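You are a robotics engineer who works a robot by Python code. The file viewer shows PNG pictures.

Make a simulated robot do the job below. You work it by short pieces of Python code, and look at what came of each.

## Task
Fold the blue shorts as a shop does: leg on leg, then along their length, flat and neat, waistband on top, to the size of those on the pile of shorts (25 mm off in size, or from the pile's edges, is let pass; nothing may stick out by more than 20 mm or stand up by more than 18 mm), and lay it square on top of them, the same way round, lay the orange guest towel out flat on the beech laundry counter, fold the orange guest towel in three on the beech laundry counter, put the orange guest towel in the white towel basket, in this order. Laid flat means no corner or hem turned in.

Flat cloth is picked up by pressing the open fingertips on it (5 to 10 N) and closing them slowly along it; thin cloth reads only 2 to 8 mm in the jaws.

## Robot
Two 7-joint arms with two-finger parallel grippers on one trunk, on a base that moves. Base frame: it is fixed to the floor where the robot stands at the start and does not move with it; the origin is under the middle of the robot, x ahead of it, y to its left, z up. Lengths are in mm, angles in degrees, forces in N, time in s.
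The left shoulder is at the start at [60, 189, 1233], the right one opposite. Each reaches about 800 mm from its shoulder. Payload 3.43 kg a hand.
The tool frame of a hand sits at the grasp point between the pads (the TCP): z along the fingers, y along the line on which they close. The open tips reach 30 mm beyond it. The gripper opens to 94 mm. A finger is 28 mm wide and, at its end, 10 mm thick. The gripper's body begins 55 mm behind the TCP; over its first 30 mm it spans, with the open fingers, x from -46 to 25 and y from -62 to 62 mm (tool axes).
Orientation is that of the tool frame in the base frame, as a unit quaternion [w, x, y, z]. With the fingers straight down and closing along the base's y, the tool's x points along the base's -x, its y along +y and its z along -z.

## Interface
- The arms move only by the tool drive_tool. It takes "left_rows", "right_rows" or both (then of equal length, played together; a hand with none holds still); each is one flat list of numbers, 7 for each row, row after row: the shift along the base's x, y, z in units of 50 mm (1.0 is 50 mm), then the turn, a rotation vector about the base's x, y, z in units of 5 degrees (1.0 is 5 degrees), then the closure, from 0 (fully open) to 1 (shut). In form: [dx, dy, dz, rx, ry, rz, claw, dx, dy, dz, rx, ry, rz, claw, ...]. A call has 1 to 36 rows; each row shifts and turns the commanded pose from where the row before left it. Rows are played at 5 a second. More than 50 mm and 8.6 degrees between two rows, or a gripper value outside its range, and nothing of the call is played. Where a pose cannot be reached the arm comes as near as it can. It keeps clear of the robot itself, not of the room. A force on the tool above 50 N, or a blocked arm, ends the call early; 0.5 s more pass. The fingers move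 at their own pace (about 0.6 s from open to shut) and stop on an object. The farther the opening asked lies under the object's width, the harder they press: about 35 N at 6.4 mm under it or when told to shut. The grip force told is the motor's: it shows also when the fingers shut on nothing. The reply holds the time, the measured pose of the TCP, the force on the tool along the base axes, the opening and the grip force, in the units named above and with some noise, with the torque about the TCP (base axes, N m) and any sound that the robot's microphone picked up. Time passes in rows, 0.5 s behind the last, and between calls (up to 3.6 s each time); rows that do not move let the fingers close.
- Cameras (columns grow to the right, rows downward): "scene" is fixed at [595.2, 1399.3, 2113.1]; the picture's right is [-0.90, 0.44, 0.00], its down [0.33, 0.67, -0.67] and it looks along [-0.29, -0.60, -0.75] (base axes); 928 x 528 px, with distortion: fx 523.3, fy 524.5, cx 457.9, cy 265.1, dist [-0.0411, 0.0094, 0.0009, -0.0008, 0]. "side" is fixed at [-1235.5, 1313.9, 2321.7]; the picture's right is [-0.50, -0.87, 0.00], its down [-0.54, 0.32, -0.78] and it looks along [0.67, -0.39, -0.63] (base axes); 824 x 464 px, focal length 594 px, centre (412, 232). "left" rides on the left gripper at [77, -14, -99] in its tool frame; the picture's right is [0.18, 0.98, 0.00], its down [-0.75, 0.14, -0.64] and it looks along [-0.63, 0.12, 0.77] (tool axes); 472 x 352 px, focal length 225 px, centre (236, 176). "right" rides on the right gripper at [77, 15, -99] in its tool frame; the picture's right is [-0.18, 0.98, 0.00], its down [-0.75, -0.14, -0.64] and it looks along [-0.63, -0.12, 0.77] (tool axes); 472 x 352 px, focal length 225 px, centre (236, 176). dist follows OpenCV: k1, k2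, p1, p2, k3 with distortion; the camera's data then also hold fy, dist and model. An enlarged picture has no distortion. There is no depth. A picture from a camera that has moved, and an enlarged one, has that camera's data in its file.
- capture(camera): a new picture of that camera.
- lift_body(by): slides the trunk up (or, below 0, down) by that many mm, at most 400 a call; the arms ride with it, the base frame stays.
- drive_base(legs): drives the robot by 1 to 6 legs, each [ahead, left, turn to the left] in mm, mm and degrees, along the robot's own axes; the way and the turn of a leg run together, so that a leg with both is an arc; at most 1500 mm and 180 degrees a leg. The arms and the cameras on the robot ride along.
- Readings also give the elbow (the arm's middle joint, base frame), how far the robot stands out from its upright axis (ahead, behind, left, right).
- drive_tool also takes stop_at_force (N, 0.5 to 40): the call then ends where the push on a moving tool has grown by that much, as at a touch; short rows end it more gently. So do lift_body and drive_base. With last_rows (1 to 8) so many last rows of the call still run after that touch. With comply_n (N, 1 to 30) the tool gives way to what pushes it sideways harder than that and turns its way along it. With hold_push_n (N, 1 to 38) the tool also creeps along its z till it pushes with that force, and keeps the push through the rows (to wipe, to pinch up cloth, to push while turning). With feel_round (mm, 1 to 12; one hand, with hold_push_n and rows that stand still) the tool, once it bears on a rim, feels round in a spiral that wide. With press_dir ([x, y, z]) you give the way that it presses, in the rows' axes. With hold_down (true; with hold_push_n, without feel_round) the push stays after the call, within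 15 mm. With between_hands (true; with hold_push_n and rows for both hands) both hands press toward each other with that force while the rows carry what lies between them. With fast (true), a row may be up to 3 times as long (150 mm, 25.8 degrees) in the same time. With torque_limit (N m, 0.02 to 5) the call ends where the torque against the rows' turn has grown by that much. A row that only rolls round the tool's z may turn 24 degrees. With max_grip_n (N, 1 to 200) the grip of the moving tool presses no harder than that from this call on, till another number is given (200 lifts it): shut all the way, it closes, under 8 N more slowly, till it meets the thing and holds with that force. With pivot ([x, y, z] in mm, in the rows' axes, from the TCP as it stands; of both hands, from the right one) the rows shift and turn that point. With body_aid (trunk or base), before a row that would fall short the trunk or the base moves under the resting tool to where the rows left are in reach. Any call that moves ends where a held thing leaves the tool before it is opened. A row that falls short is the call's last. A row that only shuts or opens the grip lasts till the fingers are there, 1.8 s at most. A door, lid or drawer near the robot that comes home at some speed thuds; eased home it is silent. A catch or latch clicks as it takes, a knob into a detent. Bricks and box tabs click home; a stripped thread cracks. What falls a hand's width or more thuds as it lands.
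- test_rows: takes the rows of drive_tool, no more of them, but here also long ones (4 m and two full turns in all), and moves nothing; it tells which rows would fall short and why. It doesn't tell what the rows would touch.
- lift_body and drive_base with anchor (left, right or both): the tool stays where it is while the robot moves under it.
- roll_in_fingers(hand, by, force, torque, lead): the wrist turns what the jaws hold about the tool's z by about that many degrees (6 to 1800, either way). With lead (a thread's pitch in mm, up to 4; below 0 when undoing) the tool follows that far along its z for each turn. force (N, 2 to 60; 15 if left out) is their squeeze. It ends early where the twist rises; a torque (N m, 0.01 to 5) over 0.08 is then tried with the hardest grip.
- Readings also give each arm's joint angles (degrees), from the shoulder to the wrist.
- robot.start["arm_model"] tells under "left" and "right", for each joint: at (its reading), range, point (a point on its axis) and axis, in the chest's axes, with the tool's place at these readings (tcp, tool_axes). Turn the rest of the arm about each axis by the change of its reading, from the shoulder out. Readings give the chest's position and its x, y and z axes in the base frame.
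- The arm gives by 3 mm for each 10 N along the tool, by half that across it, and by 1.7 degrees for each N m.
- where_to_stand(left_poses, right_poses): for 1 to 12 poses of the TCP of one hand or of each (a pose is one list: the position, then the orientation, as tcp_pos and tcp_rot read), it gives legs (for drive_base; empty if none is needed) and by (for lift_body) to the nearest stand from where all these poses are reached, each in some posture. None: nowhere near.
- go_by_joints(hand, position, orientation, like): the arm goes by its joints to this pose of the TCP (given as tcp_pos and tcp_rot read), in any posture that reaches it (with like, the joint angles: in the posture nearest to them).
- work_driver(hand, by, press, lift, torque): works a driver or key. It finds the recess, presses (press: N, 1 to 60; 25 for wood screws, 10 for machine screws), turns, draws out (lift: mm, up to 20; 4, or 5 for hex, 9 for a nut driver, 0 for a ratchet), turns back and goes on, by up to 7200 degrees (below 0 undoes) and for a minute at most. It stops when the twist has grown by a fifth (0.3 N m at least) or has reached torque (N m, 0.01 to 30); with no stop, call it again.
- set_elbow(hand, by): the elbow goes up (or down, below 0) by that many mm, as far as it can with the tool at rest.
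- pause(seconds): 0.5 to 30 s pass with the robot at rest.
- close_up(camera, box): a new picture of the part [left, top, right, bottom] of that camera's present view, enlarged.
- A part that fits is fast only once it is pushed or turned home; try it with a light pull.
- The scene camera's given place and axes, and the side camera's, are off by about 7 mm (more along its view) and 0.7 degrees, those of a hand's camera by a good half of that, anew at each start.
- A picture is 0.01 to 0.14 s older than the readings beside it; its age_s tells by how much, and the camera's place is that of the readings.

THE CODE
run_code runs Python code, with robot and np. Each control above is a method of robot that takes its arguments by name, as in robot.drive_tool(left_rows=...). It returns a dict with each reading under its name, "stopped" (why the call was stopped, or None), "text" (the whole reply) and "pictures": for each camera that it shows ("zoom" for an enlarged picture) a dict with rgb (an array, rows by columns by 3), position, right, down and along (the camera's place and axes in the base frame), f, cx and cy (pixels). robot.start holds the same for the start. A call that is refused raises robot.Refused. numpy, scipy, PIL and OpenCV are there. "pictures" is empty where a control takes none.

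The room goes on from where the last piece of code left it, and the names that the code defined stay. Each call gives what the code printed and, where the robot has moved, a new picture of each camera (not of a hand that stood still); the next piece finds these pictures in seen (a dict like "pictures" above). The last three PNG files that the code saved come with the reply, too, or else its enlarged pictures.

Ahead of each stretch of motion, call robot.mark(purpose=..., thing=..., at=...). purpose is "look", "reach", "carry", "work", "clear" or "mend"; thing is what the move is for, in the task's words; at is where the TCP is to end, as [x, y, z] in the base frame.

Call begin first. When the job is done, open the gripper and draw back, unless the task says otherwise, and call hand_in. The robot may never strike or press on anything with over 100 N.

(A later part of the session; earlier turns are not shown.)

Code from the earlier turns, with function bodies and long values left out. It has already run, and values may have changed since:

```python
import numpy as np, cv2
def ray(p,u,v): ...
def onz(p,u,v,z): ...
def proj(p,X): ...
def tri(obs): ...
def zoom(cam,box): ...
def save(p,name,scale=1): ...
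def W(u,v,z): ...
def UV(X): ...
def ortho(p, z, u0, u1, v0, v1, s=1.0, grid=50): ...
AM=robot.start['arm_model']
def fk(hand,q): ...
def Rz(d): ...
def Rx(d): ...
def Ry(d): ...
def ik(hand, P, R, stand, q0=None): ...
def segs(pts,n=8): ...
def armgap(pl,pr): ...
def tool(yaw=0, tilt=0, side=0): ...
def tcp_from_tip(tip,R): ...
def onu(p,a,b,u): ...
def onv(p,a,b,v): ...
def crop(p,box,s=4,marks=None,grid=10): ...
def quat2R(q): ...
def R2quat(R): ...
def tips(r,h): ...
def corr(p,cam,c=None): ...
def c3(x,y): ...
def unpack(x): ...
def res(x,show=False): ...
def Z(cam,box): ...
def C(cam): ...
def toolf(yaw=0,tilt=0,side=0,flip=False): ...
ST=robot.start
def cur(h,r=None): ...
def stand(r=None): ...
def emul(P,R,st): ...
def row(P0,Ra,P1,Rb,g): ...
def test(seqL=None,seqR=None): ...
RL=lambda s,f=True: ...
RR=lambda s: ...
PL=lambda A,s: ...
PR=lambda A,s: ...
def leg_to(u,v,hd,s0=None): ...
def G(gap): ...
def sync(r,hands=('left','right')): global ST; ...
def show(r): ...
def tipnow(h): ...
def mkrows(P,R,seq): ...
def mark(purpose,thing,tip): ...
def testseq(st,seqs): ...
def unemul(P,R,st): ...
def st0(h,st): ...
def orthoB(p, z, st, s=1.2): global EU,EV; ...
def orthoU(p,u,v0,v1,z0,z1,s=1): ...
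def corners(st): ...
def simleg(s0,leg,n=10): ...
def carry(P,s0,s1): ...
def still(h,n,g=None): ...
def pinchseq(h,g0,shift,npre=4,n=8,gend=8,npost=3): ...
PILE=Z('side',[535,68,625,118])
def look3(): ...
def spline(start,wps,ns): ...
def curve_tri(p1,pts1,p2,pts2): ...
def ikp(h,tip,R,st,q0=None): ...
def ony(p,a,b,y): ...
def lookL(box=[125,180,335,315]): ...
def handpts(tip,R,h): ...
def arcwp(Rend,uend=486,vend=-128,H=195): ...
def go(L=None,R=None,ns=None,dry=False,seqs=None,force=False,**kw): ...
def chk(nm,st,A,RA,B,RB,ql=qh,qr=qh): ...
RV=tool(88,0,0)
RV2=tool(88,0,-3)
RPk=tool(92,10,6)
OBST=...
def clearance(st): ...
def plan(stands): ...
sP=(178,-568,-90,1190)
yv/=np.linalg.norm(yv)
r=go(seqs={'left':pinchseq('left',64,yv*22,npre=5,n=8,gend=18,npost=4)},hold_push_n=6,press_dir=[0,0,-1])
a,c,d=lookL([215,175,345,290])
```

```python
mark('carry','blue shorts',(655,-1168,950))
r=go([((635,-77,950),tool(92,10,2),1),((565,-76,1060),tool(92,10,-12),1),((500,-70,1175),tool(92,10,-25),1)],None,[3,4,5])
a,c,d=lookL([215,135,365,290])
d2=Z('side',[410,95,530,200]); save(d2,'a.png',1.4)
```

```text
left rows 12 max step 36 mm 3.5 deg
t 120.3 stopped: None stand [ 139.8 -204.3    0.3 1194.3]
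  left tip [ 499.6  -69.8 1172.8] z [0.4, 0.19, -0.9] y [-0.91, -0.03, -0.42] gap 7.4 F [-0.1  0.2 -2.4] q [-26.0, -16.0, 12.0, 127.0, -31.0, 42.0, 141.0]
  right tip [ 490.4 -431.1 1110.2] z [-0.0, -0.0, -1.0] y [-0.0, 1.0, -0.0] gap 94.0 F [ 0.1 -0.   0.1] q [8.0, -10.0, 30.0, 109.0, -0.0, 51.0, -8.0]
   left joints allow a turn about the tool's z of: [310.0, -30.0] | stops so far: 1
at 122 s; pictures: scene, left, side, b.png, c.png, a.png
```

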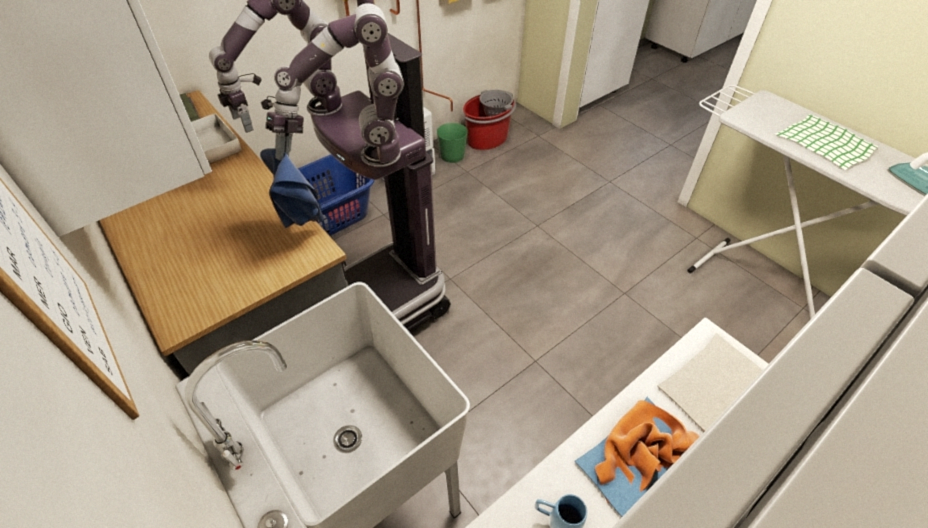

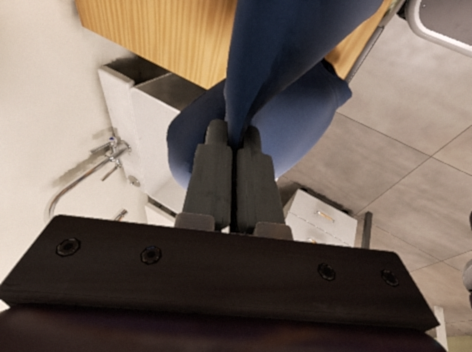

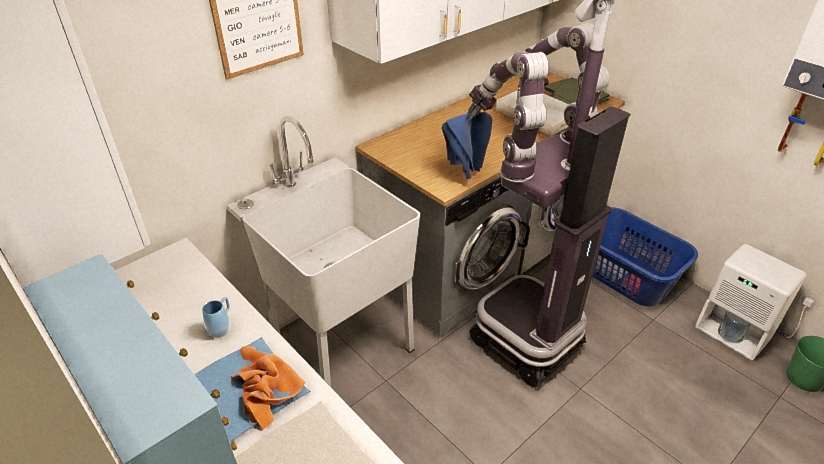

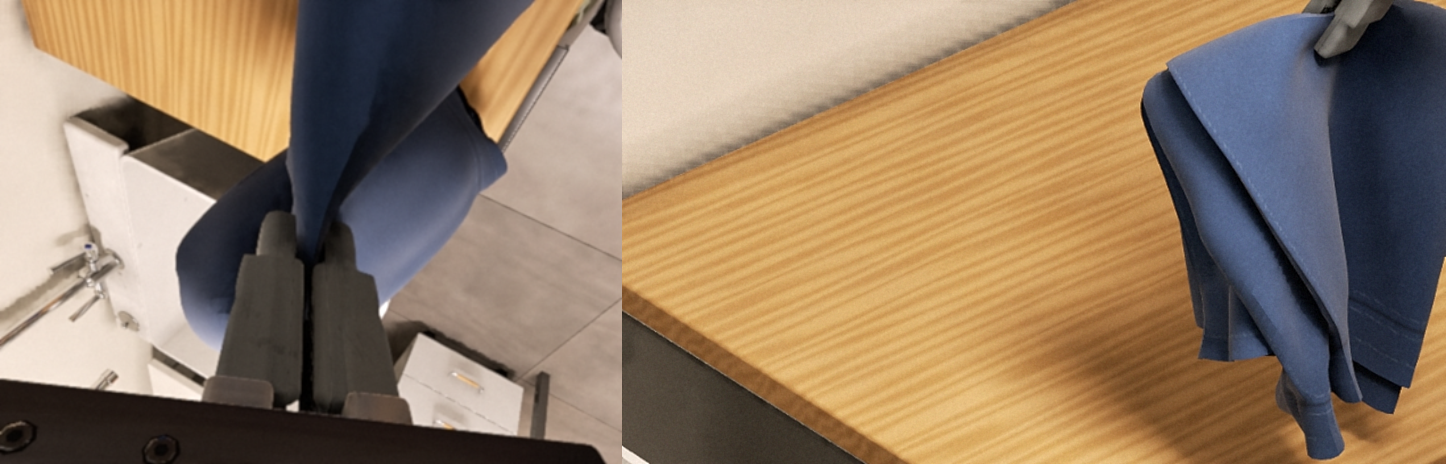

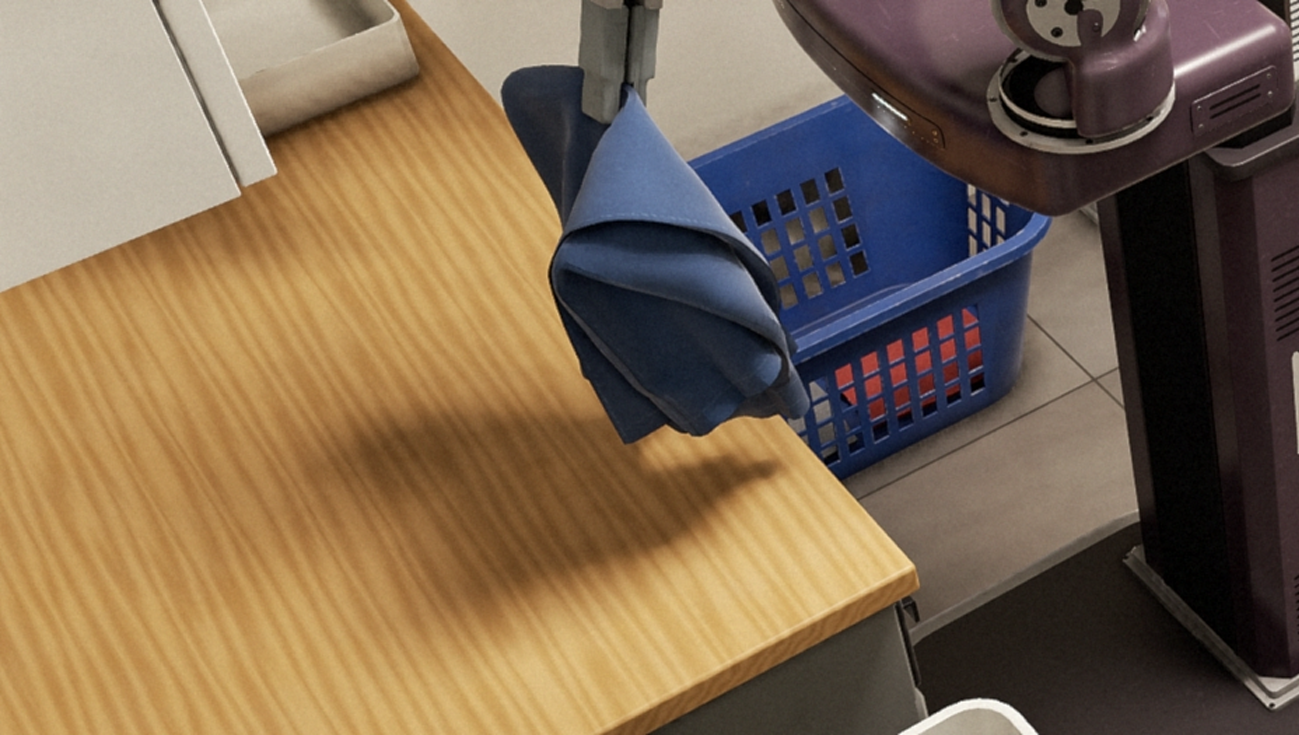

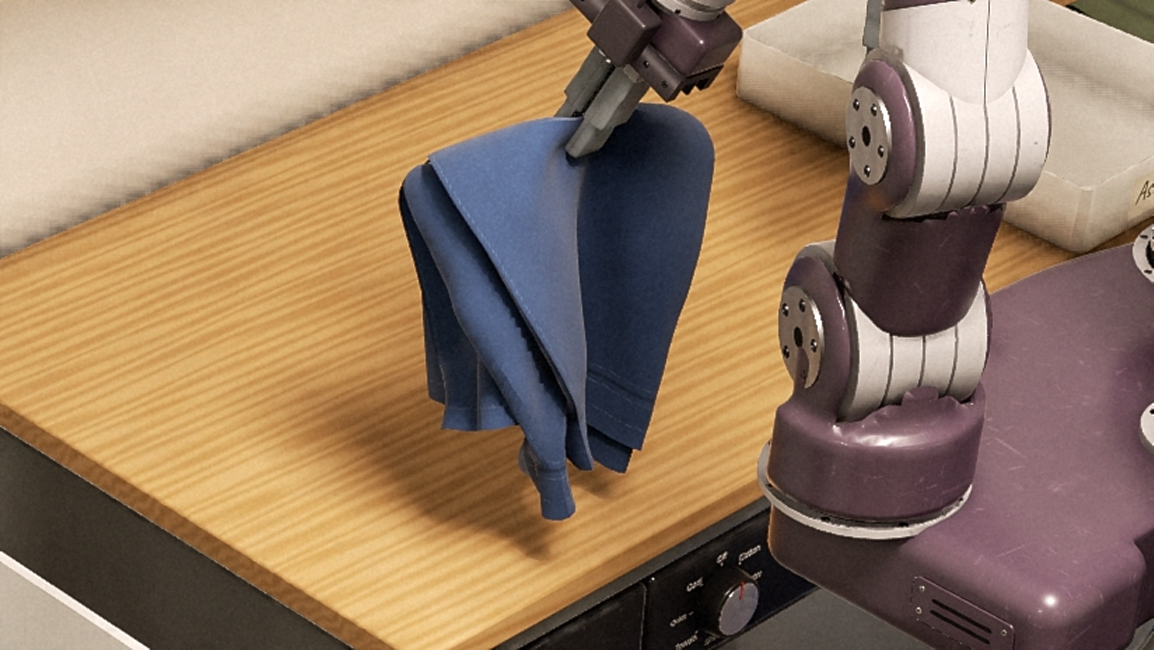

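```python
print(OBST)
print(stand())
```

```text
{'washers': (453, 1100, -1240, 95), 'door1': (403, 460, -300, -100), 'door2': (403, 460, -930, -730), 'floorbasket': (-225, 350, -1210, -812), 'leg1': (465, 500, 245, 280), 'leg2': (465, 500, 730, 765), 'dehum': (-700, -380, -1240, -930), 'wall': (-2000, 2000, -1400, -1237)}
(np.float64(139.79510580824495), np.float64(-204.2999226433079), 0.3000000000000007, 1194.3)
at 122 s; pictures: none, as the robot has not moved
```

```python
ps=C('scene'); pd=C('side')
save(ps,'scene.png',1.5); save(pd,'side.png',1.5)
save(PILE,'pile.png',1)
```

```text
at 126 s; pictures: scene.png, side.png, pile.png
```

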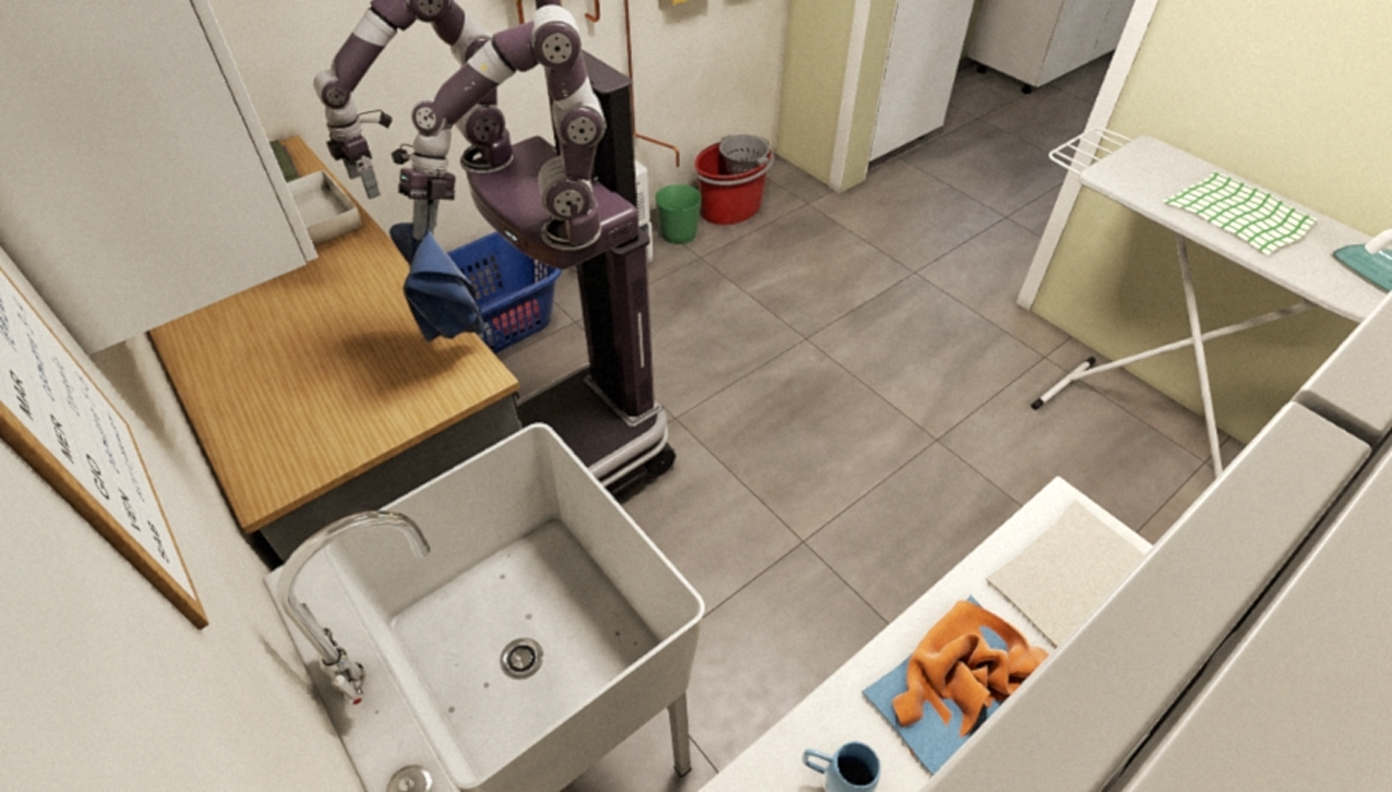

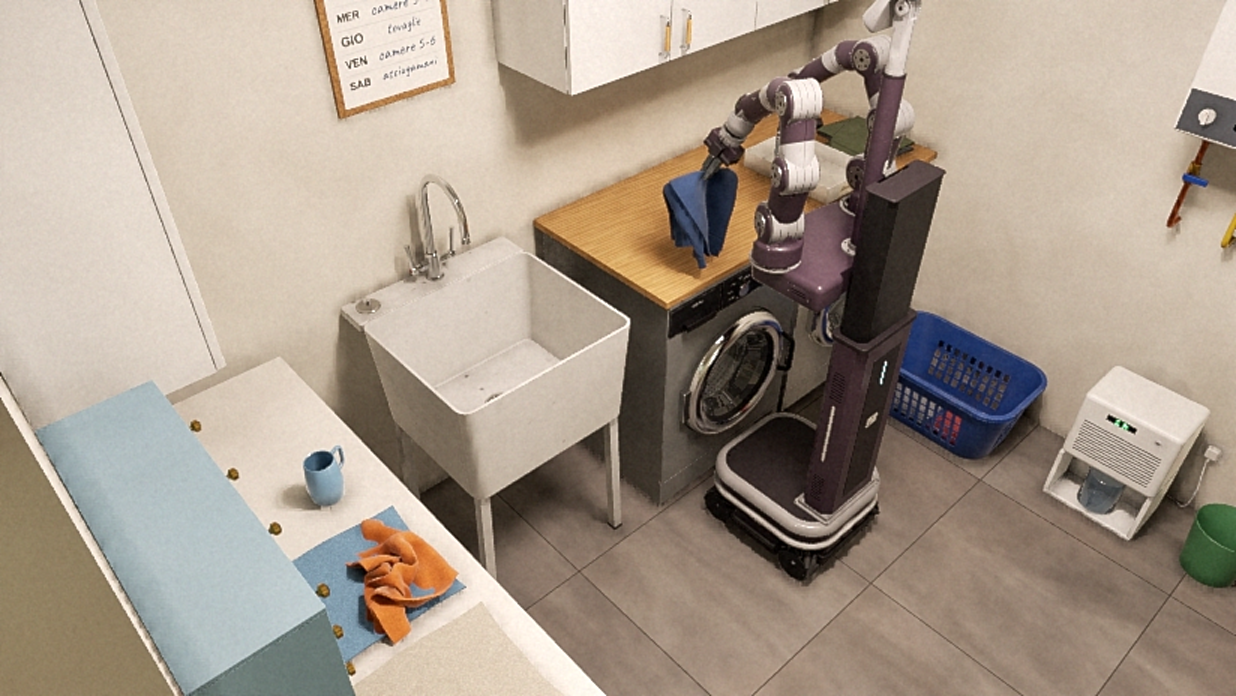

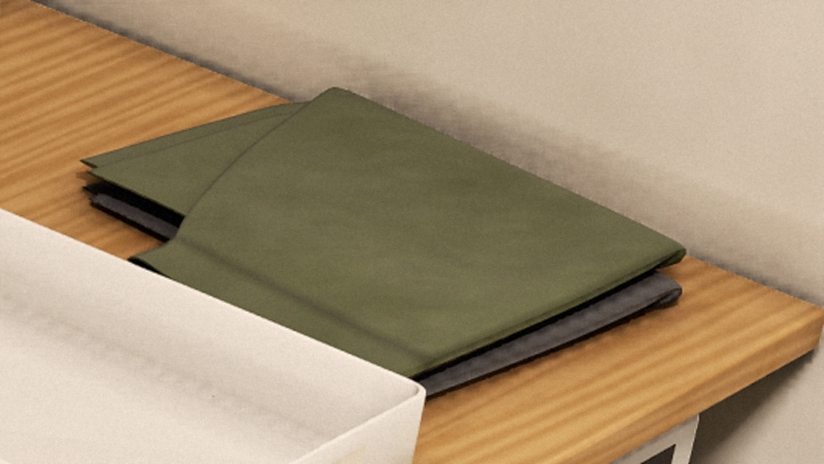

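```python
a=Z('scene',[230,130,370,235]); b=Z('side',[410,90,530,190]); c=C('left'); d=C('right')
save(a,'a.png',1.2); save(b,'b.png',1.2); save(np.hstack([c['rgb'],d['rgb']]),'c.png',1.4)
```

```text
at 126 s; pictures: a.png, b.png, c.png
```

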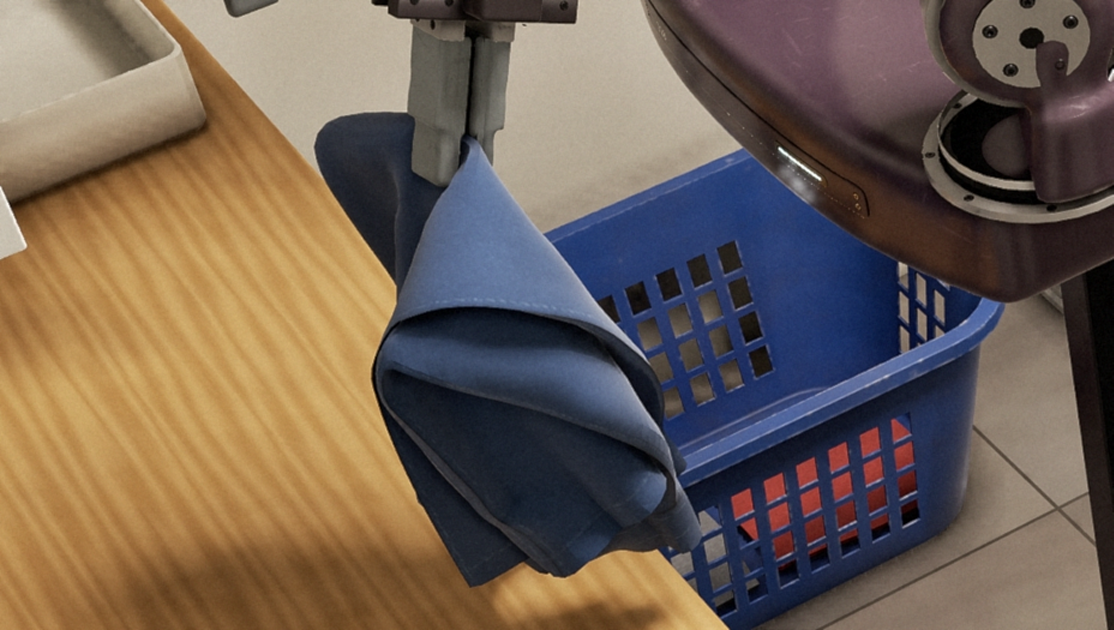

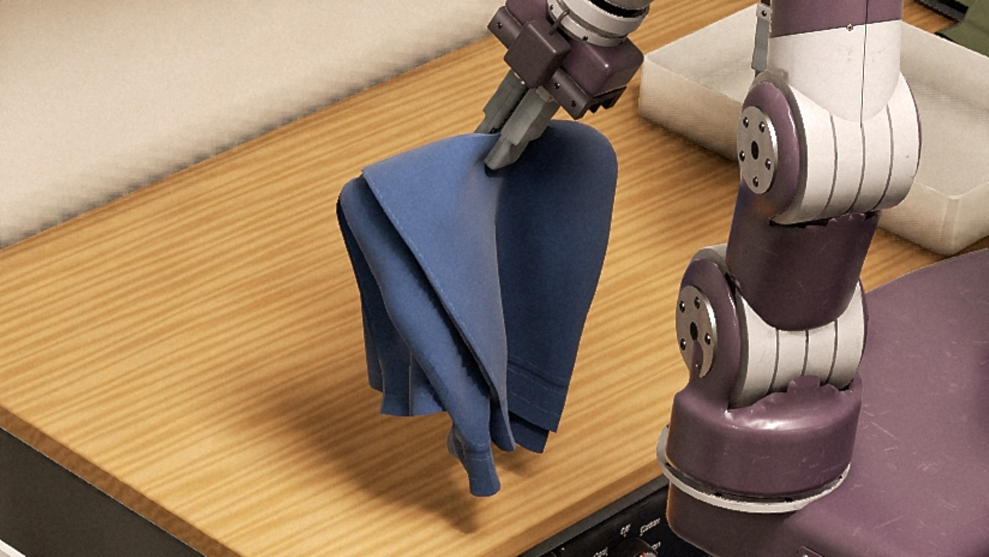

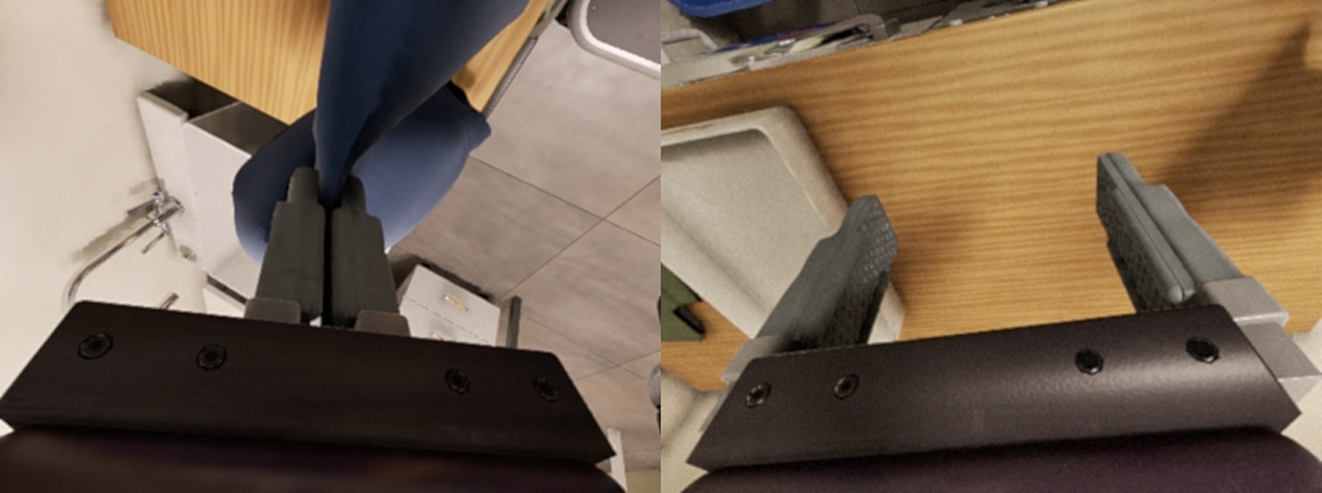

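```python
for nm,ps_,pd_ in [('fold outer',(392,322),(362,175)),('waist outer1',(680,470),(512,450)),('waist outer2',(695,548),(485,495)),('crotch end',(320,140),(610,140)),('hem outer',(470,585),(372,388)),('hem outer2',(560,575),(385,413)),('tip',(470,175),(490,165))]:
    print(nm,tri([(a,*(np.array(ps_)/1.2)),(b,*(np.array(pd_)/1.2))]))
print(ST['text'])
```

```text
fold outer (array([ 553.1,  119.2, 1156.9]), [2.1, 2.1])
waist outer1 (array([432. ,  55. , 965.5]), [0.4, 0.4])
waist outer2 (array([437.3,  73.4, 926.4]), [1.9, 1.9])
crotch end (array([ 552. , -102. , 1123.8]), [2.6, 2.6])
hem outer (array([557.7,  97.3, 965.4]), [1.5, 1.5])
hem outer2 (array([513.4, 115.4, 971.6]), [0.1, 0.1])
tip (array([ 493.2,   48.9, 1175.8]), [2.9, 2.9])
time_s: 120.3
left_tcp_pos: [492.3, 31.9, 1199.7]
left_tcp_rot: [-0.22, 0.781, -0.582, 0.062]
left_contact_force: [-0.1, 0.2, -2.4]
left_moment: [-0.08, 0.11, -0.05]
left_finger_gap: 7.4
left_finger_force: 30.4
left_joint angles: [-26.1, -15.5, 12.5, 127.4, -30.8, 42.4, 140.7]
left_elbow: [183.1, 33.0, 1508.0]
right_tcp_pos: [572.1, -314.6, 1140.2]
right_tcp_rot: [0.0, -0.111, 0.994, -0.002]
right_contact_force: [0.1, 0.0, 0.1]
right_moment: [-0.01, 0.01, 0.0]
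right_finger_gap: 94.0
right_finger_force: 0.0
right_joint angles: [7.7, -9.8, 29.6, 109.0, -0.2, 51.0, -7.6]
right_elbow: [339.1, -334.0, 1489.0]
left joints allow a turn about the tool's z of: [310.0, -30.0]
trunk travel left (down, up): [-763.0, 227.0]
robot x, y, heading: [180.7, -169.2, 12.8]
stands out: [400.0, 260.0, 280.0, 290.0]
chest position: [181.4, -167.7, 1194.3]
chest axes: [[0.9761, 0.2174, -0.0009], [-0.2174, 0.9761, 0.0002], [0.0009, 0.0, 1.0]]
stops so far: 1
at 126 s; pictures: none, as the robot has not moved
```

```python
np.set_printoptions(precision=1,suppress=True,linewidth=170)
a0,b0,pts0=fk('right',AM['right']['at']); print(pts0, AM['right']['range'])
for zt in (1190,1130,1080):
  st=(180,-572,-90,zt)
  for tip in [(545,-1160,922),(545,-1135,950),(545,-1110,975)]:
    out=[]
    for yaw,tl,sd in [(-3,35,-30),(-3,45,-30),(-3,45,-40),(-15,45,-25),(-25,50,-15),(-20,55,-25)]:
        e,q,p=ikp('right',np.array(tip,float),tool(yaw,tl,sd),st)
        out.append('%.0f/q4=%.0f'%(e,q[3]))
    print(zt,tip,out)
```

```text
[[  59.1 -188.2  -99.4]
 [  59.  -188.1    0.6]
 [  48.4 -185.8  159. ]
 [  98.6 -196.2  313.2]
 [ 186.9 -214.6  289.2]
 [ 331.2 -244.8  179.3]
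 [ 330.8 -244.8  109.3]] [[-129.0, 129.0], [-18.0, 155.0], [-26.0, 95.0], [2.0, 147.0], [-164.0, 164.0], [-115.0, 55.0], [-172.0, 172.0]]
1190 (545, -1160, 922) ['13/q4=20', '5/q4=20', '0/q4=20', '4/q4=20', '1/q4=19', '0/q4=24']
1190 (545, -1135, 950) ['0/q4=20', '0/q4=32', '0/q4=40', '0/q4=32', '0/q4=34', '0/q4=41']
1190 (545, -1110, 975) ['0/q4=37', '0/q4=44', '0/q4=50', '0/q4=44', '0/q4=46', '0/q4=51']
1130 (545, -1160, 922) ['7/q4=20', '0/q4=14', '0/q4=32', '0/q4=18', '0/q4=23', '0/q4=34']
1130 (545, -1135, 950) ['0/q4=26', '0/q4=36', '0/q4=44', '0/q4=37', '0/q4=39', '0/q4=46']
1130 (545, -1110, 975) ['0/q4=38', '0/q4=46', '0/q4=53', '0/q4=46', '0/q4=48', '0/q4=54']
1080 (545, -1160, 922) ['5/q4=20', '0/q4=21', '0/q4=35', '0/q4=22', '0/q4=26', '0/q4=37']
1080 (545, -1135, 950) ['0/q4=25', '0/q4=37', '0/q4=46', '0/q4=37', '0/q4=39', '0/q4=47']
1080 (545, -1110, 975) ['0/q4=37', '0/q4=46', '0/q4=53', '0/q4=45', '0/q4=47', '0/q4=54']
at 126 s; pictures: none, as the robot has not moved
```

```python
z=Z('side',[430,170,560,300]); 
im=z['rgb'].copy()
for v in (100,0,-100,-200,-300):
    for zz in (875,800,750,700):
        p=proj(z,np.array([W(445,v,zz)]))[0]; cv2.circle(im,(int(p[0]),int(p[1])),3,(255,0,0),-1); cv2.putText(im,f'{v},{zz}',(int(p[0])+3,int(p[1])),0,0.35,(255,255,0),1)
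save(im,'a.png',1.5)
```

```text
at 126 s; pictures: a.png
```

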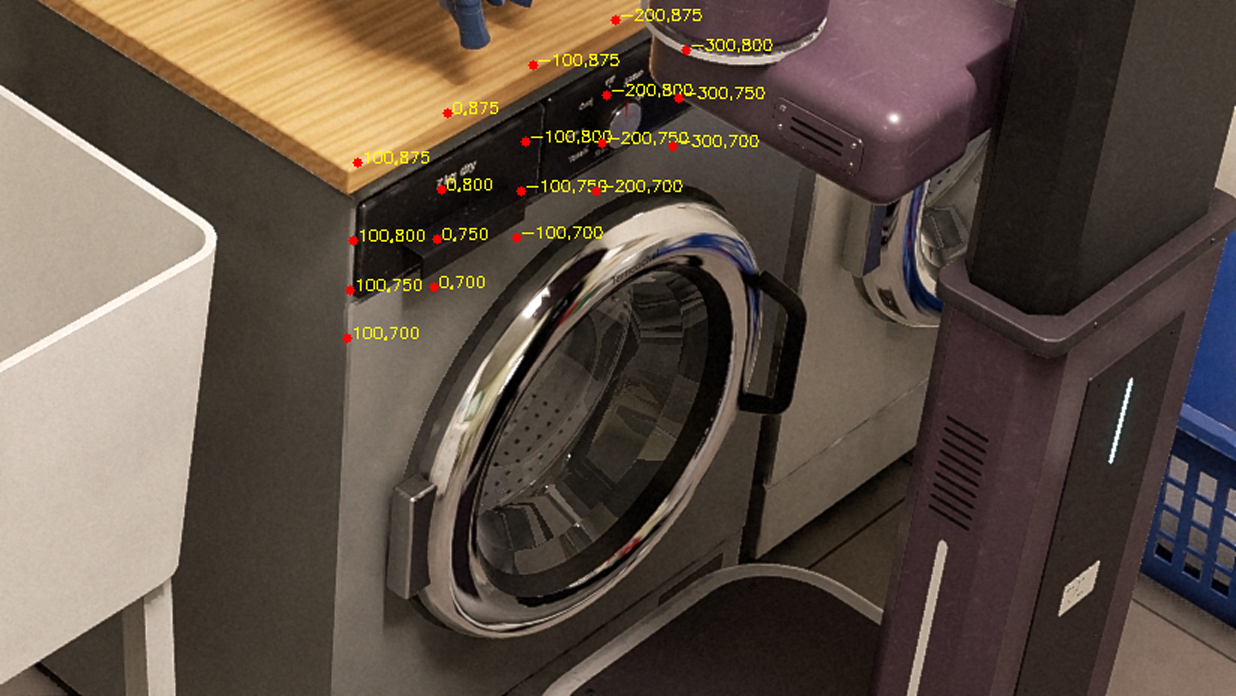

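```python
mark('mend','blue shorts: lay flat again for a two-handed hold',(385,-80,975))
r=robot.drive_base(legs=[[-135,0,0]]); sync(r); show(r)
t0=tipnow('left')[0]
go(L=[(np.array([360,-78,1075.]),tool(90,10,-15),1),(np.array([385,-80,975.]),tool(90,10,-5),1)],ns=[5,5])
a=Z('scene',[240,150,400,270]); b=Z('side',[430,130,550,260])
save(a,'a.png',1.1); save(b,'b.png',1.3)
```

```text
t 127.8 stopped: None stand [   6.5 -204.4   -0.1 1194.4]
  left tip [ 363.9  -69.8 1172.6] z [0.41, 0.19, -0.89] y [-0.91, -0.03, -0.42] gap 7.4 F [-0.5  0.  -2.5] q [-26.0, -16.0, 13.0, 128.0, -32.0, 42.0, 142.0]
  right tip [ 355.  -431.3 1110.2] z [-0.0, -0.0, -1.0] y [-0.0, 1.0, -0.0] gap 94.0 F [ 0.1 -0.3  0.2] q [8.0, -10.0, 30.0, 109.0, -0.0, 51.0, -8.0]
   stops so far: 1
left rows 10 max step 25 mm 2.0 deg
t 130.6 stopped: None stand [   6.6 -204.4   -0.1 1197. ]
  left tip [385.4 -80.3 974.5] z [0.09, 0.17, -0.98] y [-1.0, 0.0, -0.09] gap 7.0 F [-0.1  0.2 -2.2] q [-20.0, 17.0, 26.0, 114.0, -28.0, 24.0, 136.0]
  right tip [ 355.1 -431.5 1110.1] z [-0.0, -0.0, -1.0] y [-0.0, 1.0, -0.0] gap 94.0 F [ 0.2 -0.2  0. ] q [8.0, -10.0, 30.0, 109.0, -0.0, 50.0, -8.0]
   left joints allow a turn about the tool's z of: [310.0, -40.0] | stops so far: 1
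at 131 s; pictures: scene, right, left, side, a.png, b.png
```

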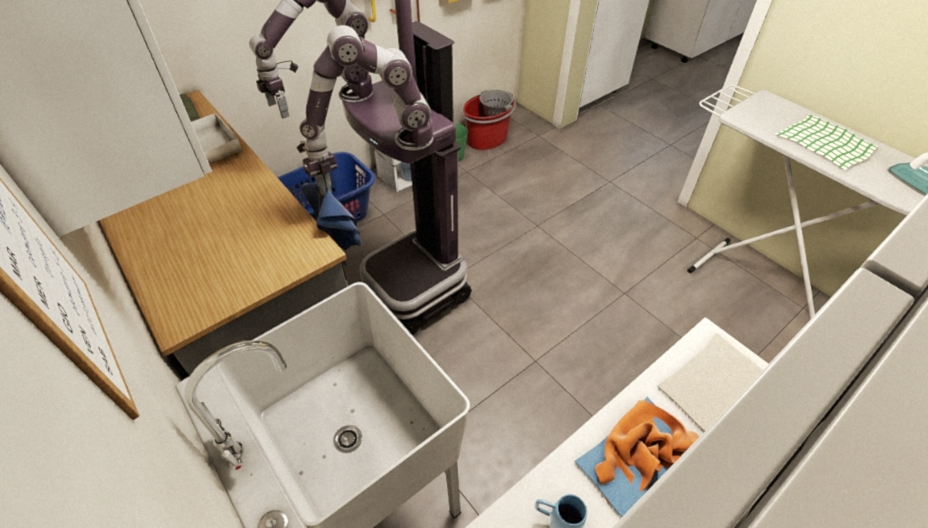

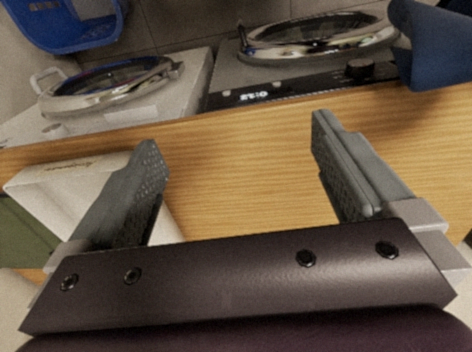

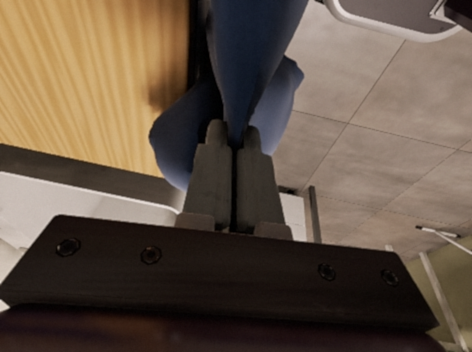

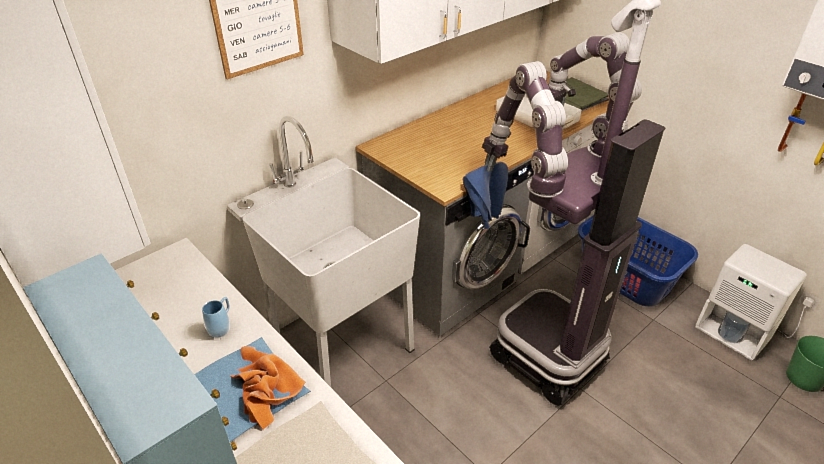

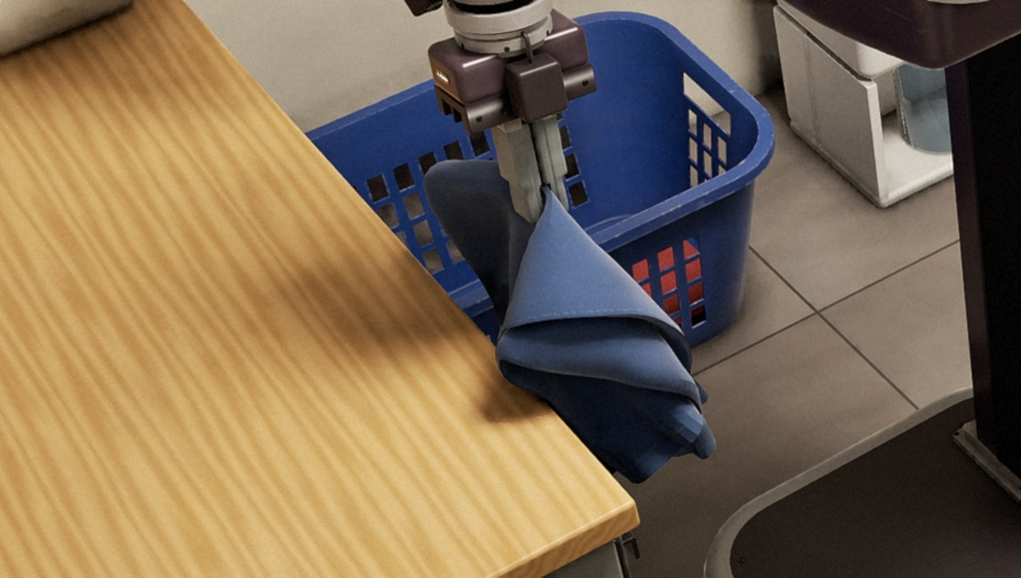

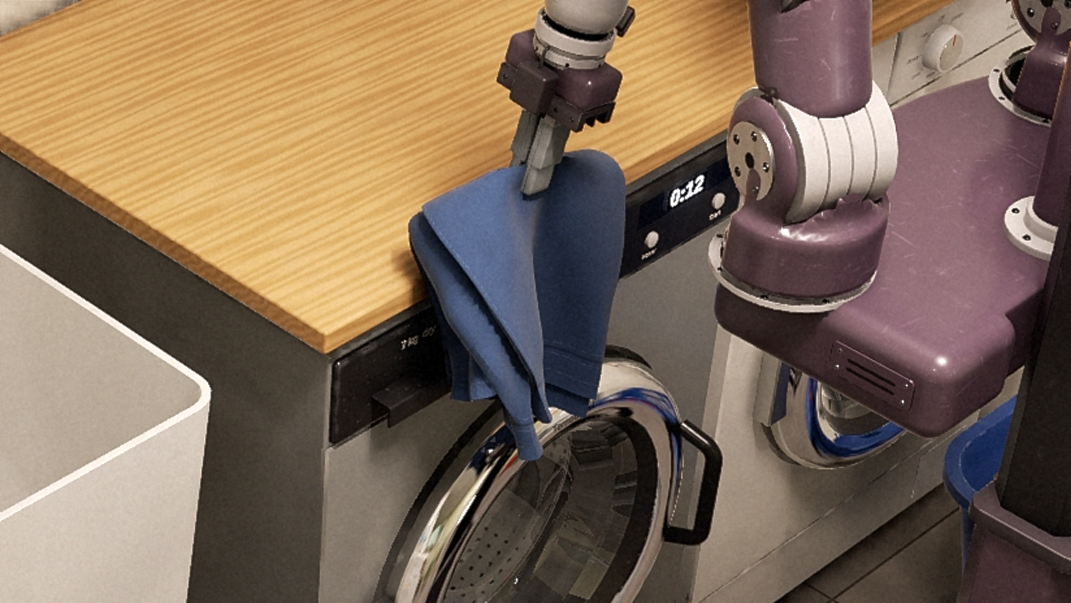

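```python
mark('mend','blue shorts: draw flat over the counter edge',(565,-82,930))
go(L=[(np.array([470,-80,958.]),tool(90,10,0),1),(np.array([565,-82,930.]),tool(90,10,10),1)],ns=[6,7])
a=Z('scene',[220,160,380,280]); b=Z('side',[410,120,540,240])
save(a,'a.png',1.1); save(b,'b.png',1.3)
```

```text
{'left': [17.6, 1.4]} left hand would fall short: row 11, 12, 13 (row 11: joint 6 at its end (1 is at the shoulder); short by 9.0 mm and 1.0 degrees; no clear posture reaches the last pose from here; it does with the base 100.0 mm ahead and 0.0 to the left; it does with the tool turned by [3.0, -15.0, -3.0] degrees about the base axes; with body_aid the robot looks for a place from which the rows are in reach)
Traceback (most recent call last):
  File "code77", line 3, in <module>
    go(L=[(np.array([470,-80,958.]),tool(90,10,0),1),(np.array([565,-82,930.]),tool(90,10,10),1)],ns=[6,7])
    ~~^^^^^^^^^^^^^^^^^^^^^^^^^^^^^^^^^^^^^^^^^^^^^^^^^^^^^^^^^^^^^^^^^^^^^^^^^^^^^^^^^^^^^^^^^^^^^^^^^^^^^
  File "code55", line 11, in go
    raise RuntimeError('not run')
RuntimeError: not run
at 132 s; pictures: scene, side
```

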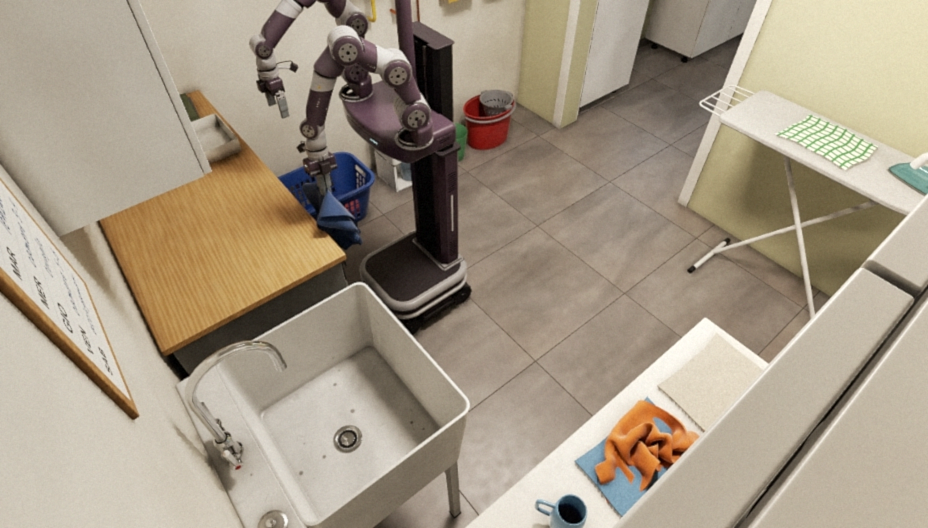

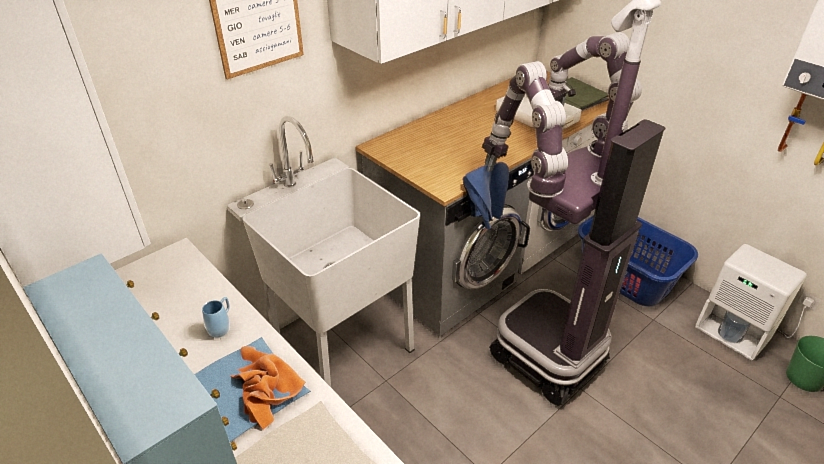

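```python
go(L=[(np.array([470,-80,958.]),tool(90,10,-3),1),(np.array([565,-82,930.]),tool(90,10,-2),1)],ns=[6,7])
a=Z('scene',[220,160,380,280]); b=Z('side',[410,120,540,240])
save(a,'a.png',1.1); save(b,'b.png',1.3)
```

```text
left rows 13 max step 17 mm 0.4 deg
t 138.8 stopped: None stand [   6.6 -204.4   -0.1 1190.5]
  left tip [564.4 -81.8 930.7] z [0.03, 0.18, -0.98] y [-1.0, -0.01, -0.04] gap 7.0 F [-1.7  0.5 -0.6] q [-13.0, 53.0, 11.0, 71.0, -14.0, 47.0, 113.0]
  right tip [ 355.4 -431.5 1110. ] z [-0.0, -0.0, -1.0] y [-0.0, 1.0, -0.0] gap 94.0 F [-0.1 -0.3  0.1] q [8.0, -10.0, 30.0, 109.0, -0.0, 52.0, -8.0]
   left joints allow a turn about the tool's z of: [280.0, -60.0] | stops so far: 1
at 139 s; pictures: scene, left, side, a.png, b.png
```

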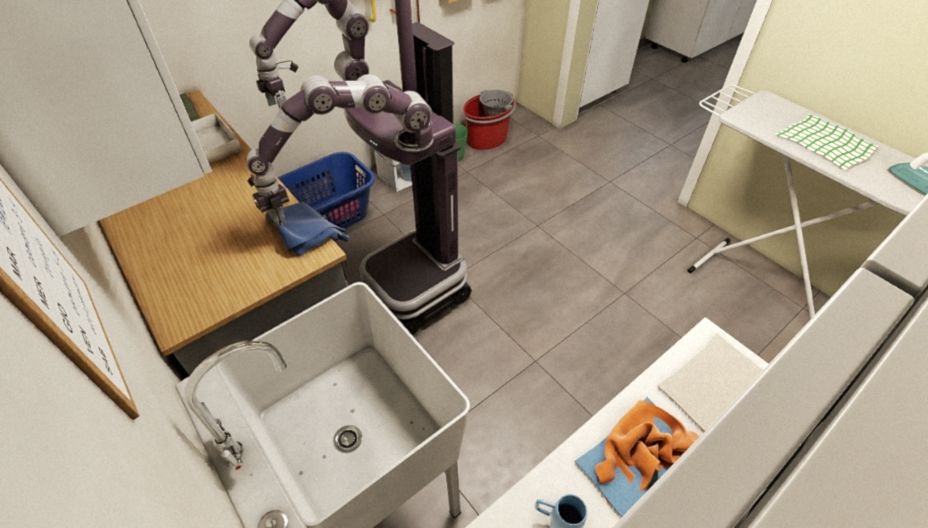

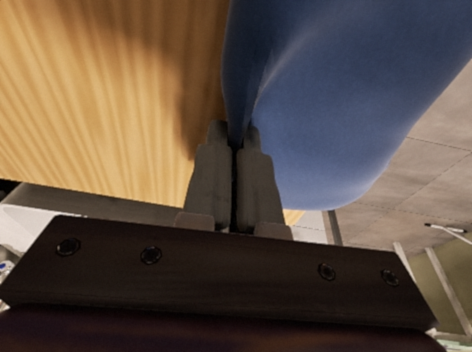

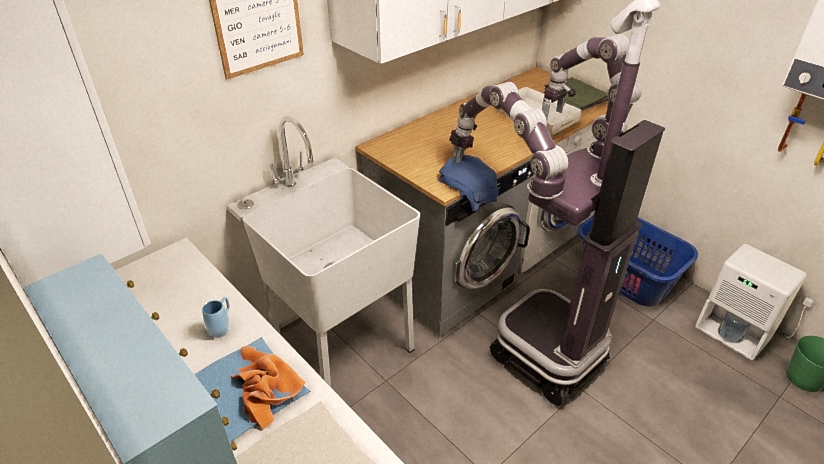

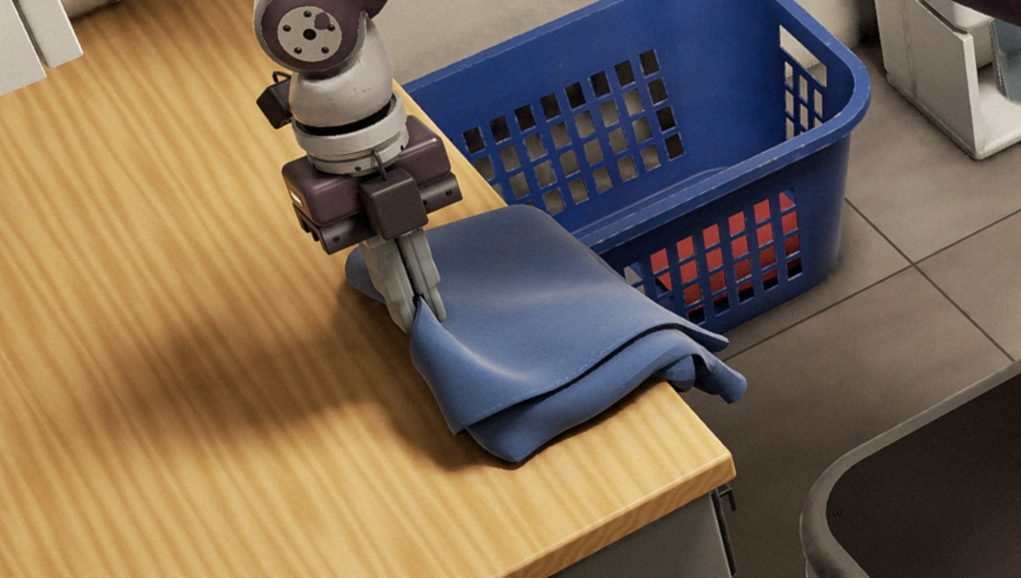

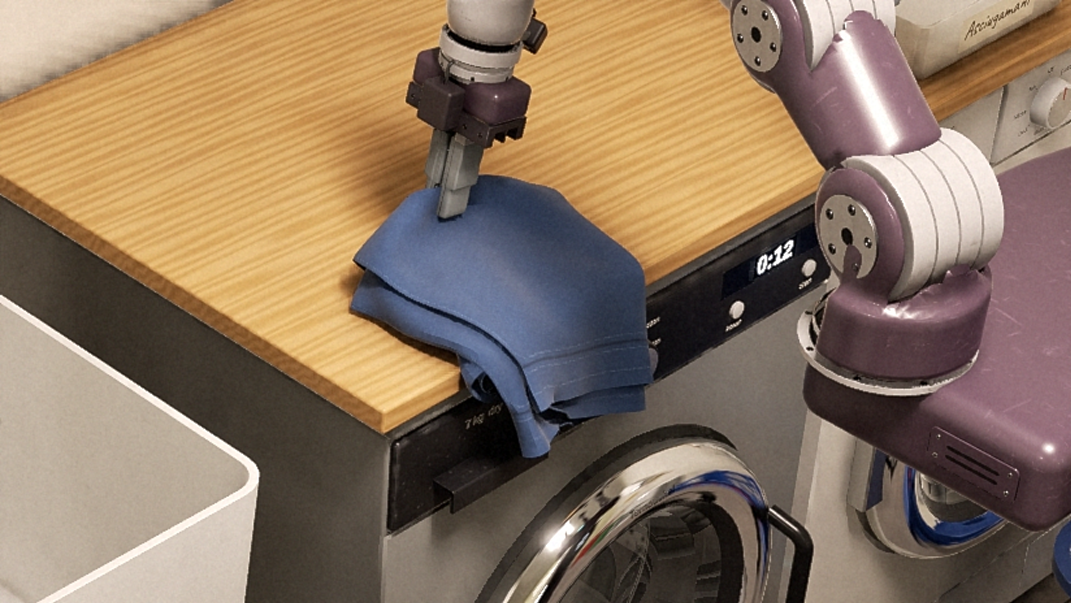

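```python
a=Z('scene',[270,205,360,270]); b=Z('side',[435,160,505,215])
save(a,'a.png',1.2); save(b,'b.png',1.4)
```

```text
at 139 s; pictures: a.png, b.png
```

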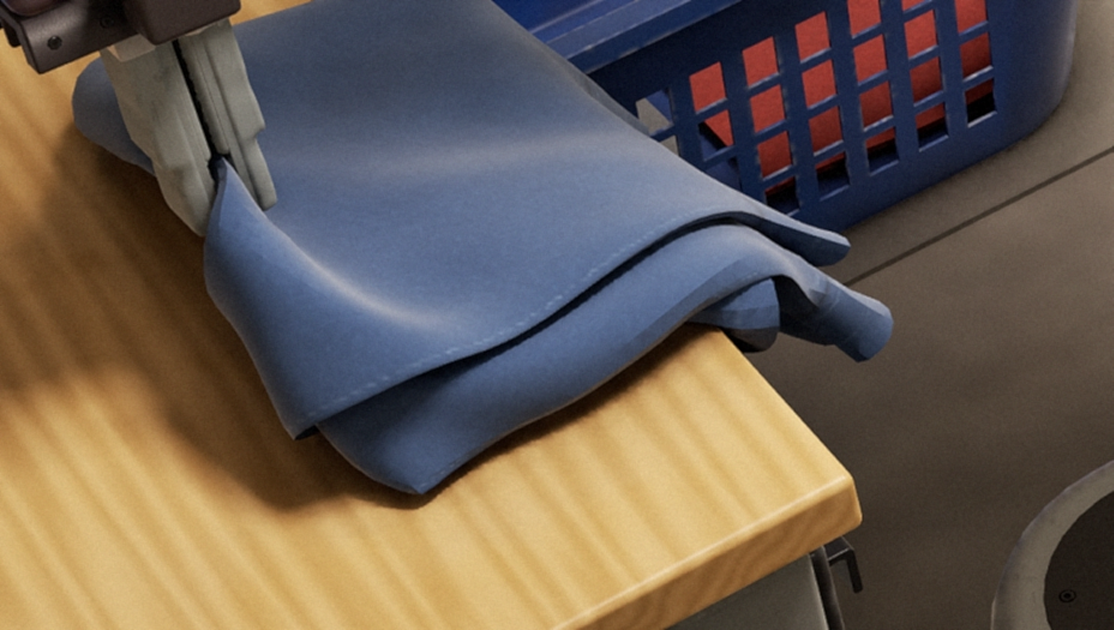

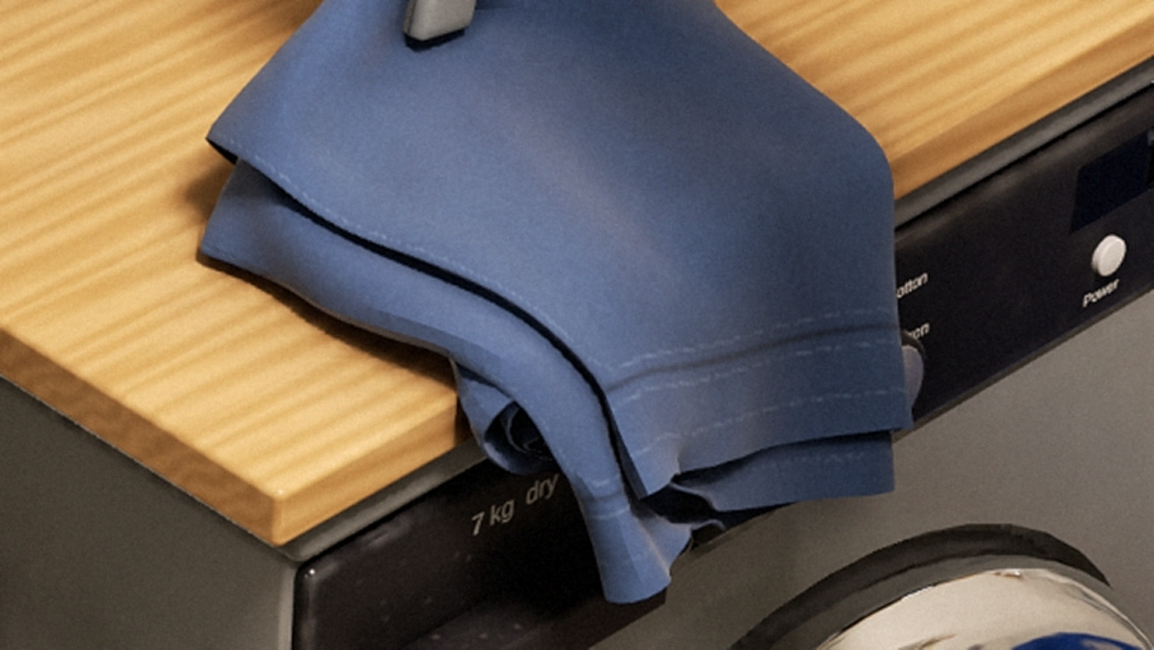

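```python
mark('mend','blue shorts: draw onto the counter',(722,-185,930))
r=robot.drive_base(legs=[[155,-105,0]]); sync(r); show(r)
a=Z('scene',[170,160,330,280]); b=Z('side',[410,100,530,200])
save(a,'a.png',1.2); save(b,'b.png',1.3)
```

```text
t 141.3 stopped: None stand [ 160.2 -302.5    0.  1190.4]
  left tip [ 719.8 -184.7  930.7] z [0.03, 0.17, -0.98] y [-1.0, -0.0, -0.03] gap 7.0 F [-0.4  0.5  0. ] q [-12.0, 53.0, 11.0, 70.0, -14.0, 47.0, 112.0]
  right tip [ 511.  -535.  1110.1] z [-0.0, -0.0, -1.0] y [-0.01, 1.0, -0.0] gap 94.0 F [-0.2 -0.5  0.1] q [8.0, -10.0, 30.0, 109.0, -0.0, 52.0, -8.0]
   stops so far: 1
at 141 s; pictures: scene, right, left, side, a.png, b.png
```

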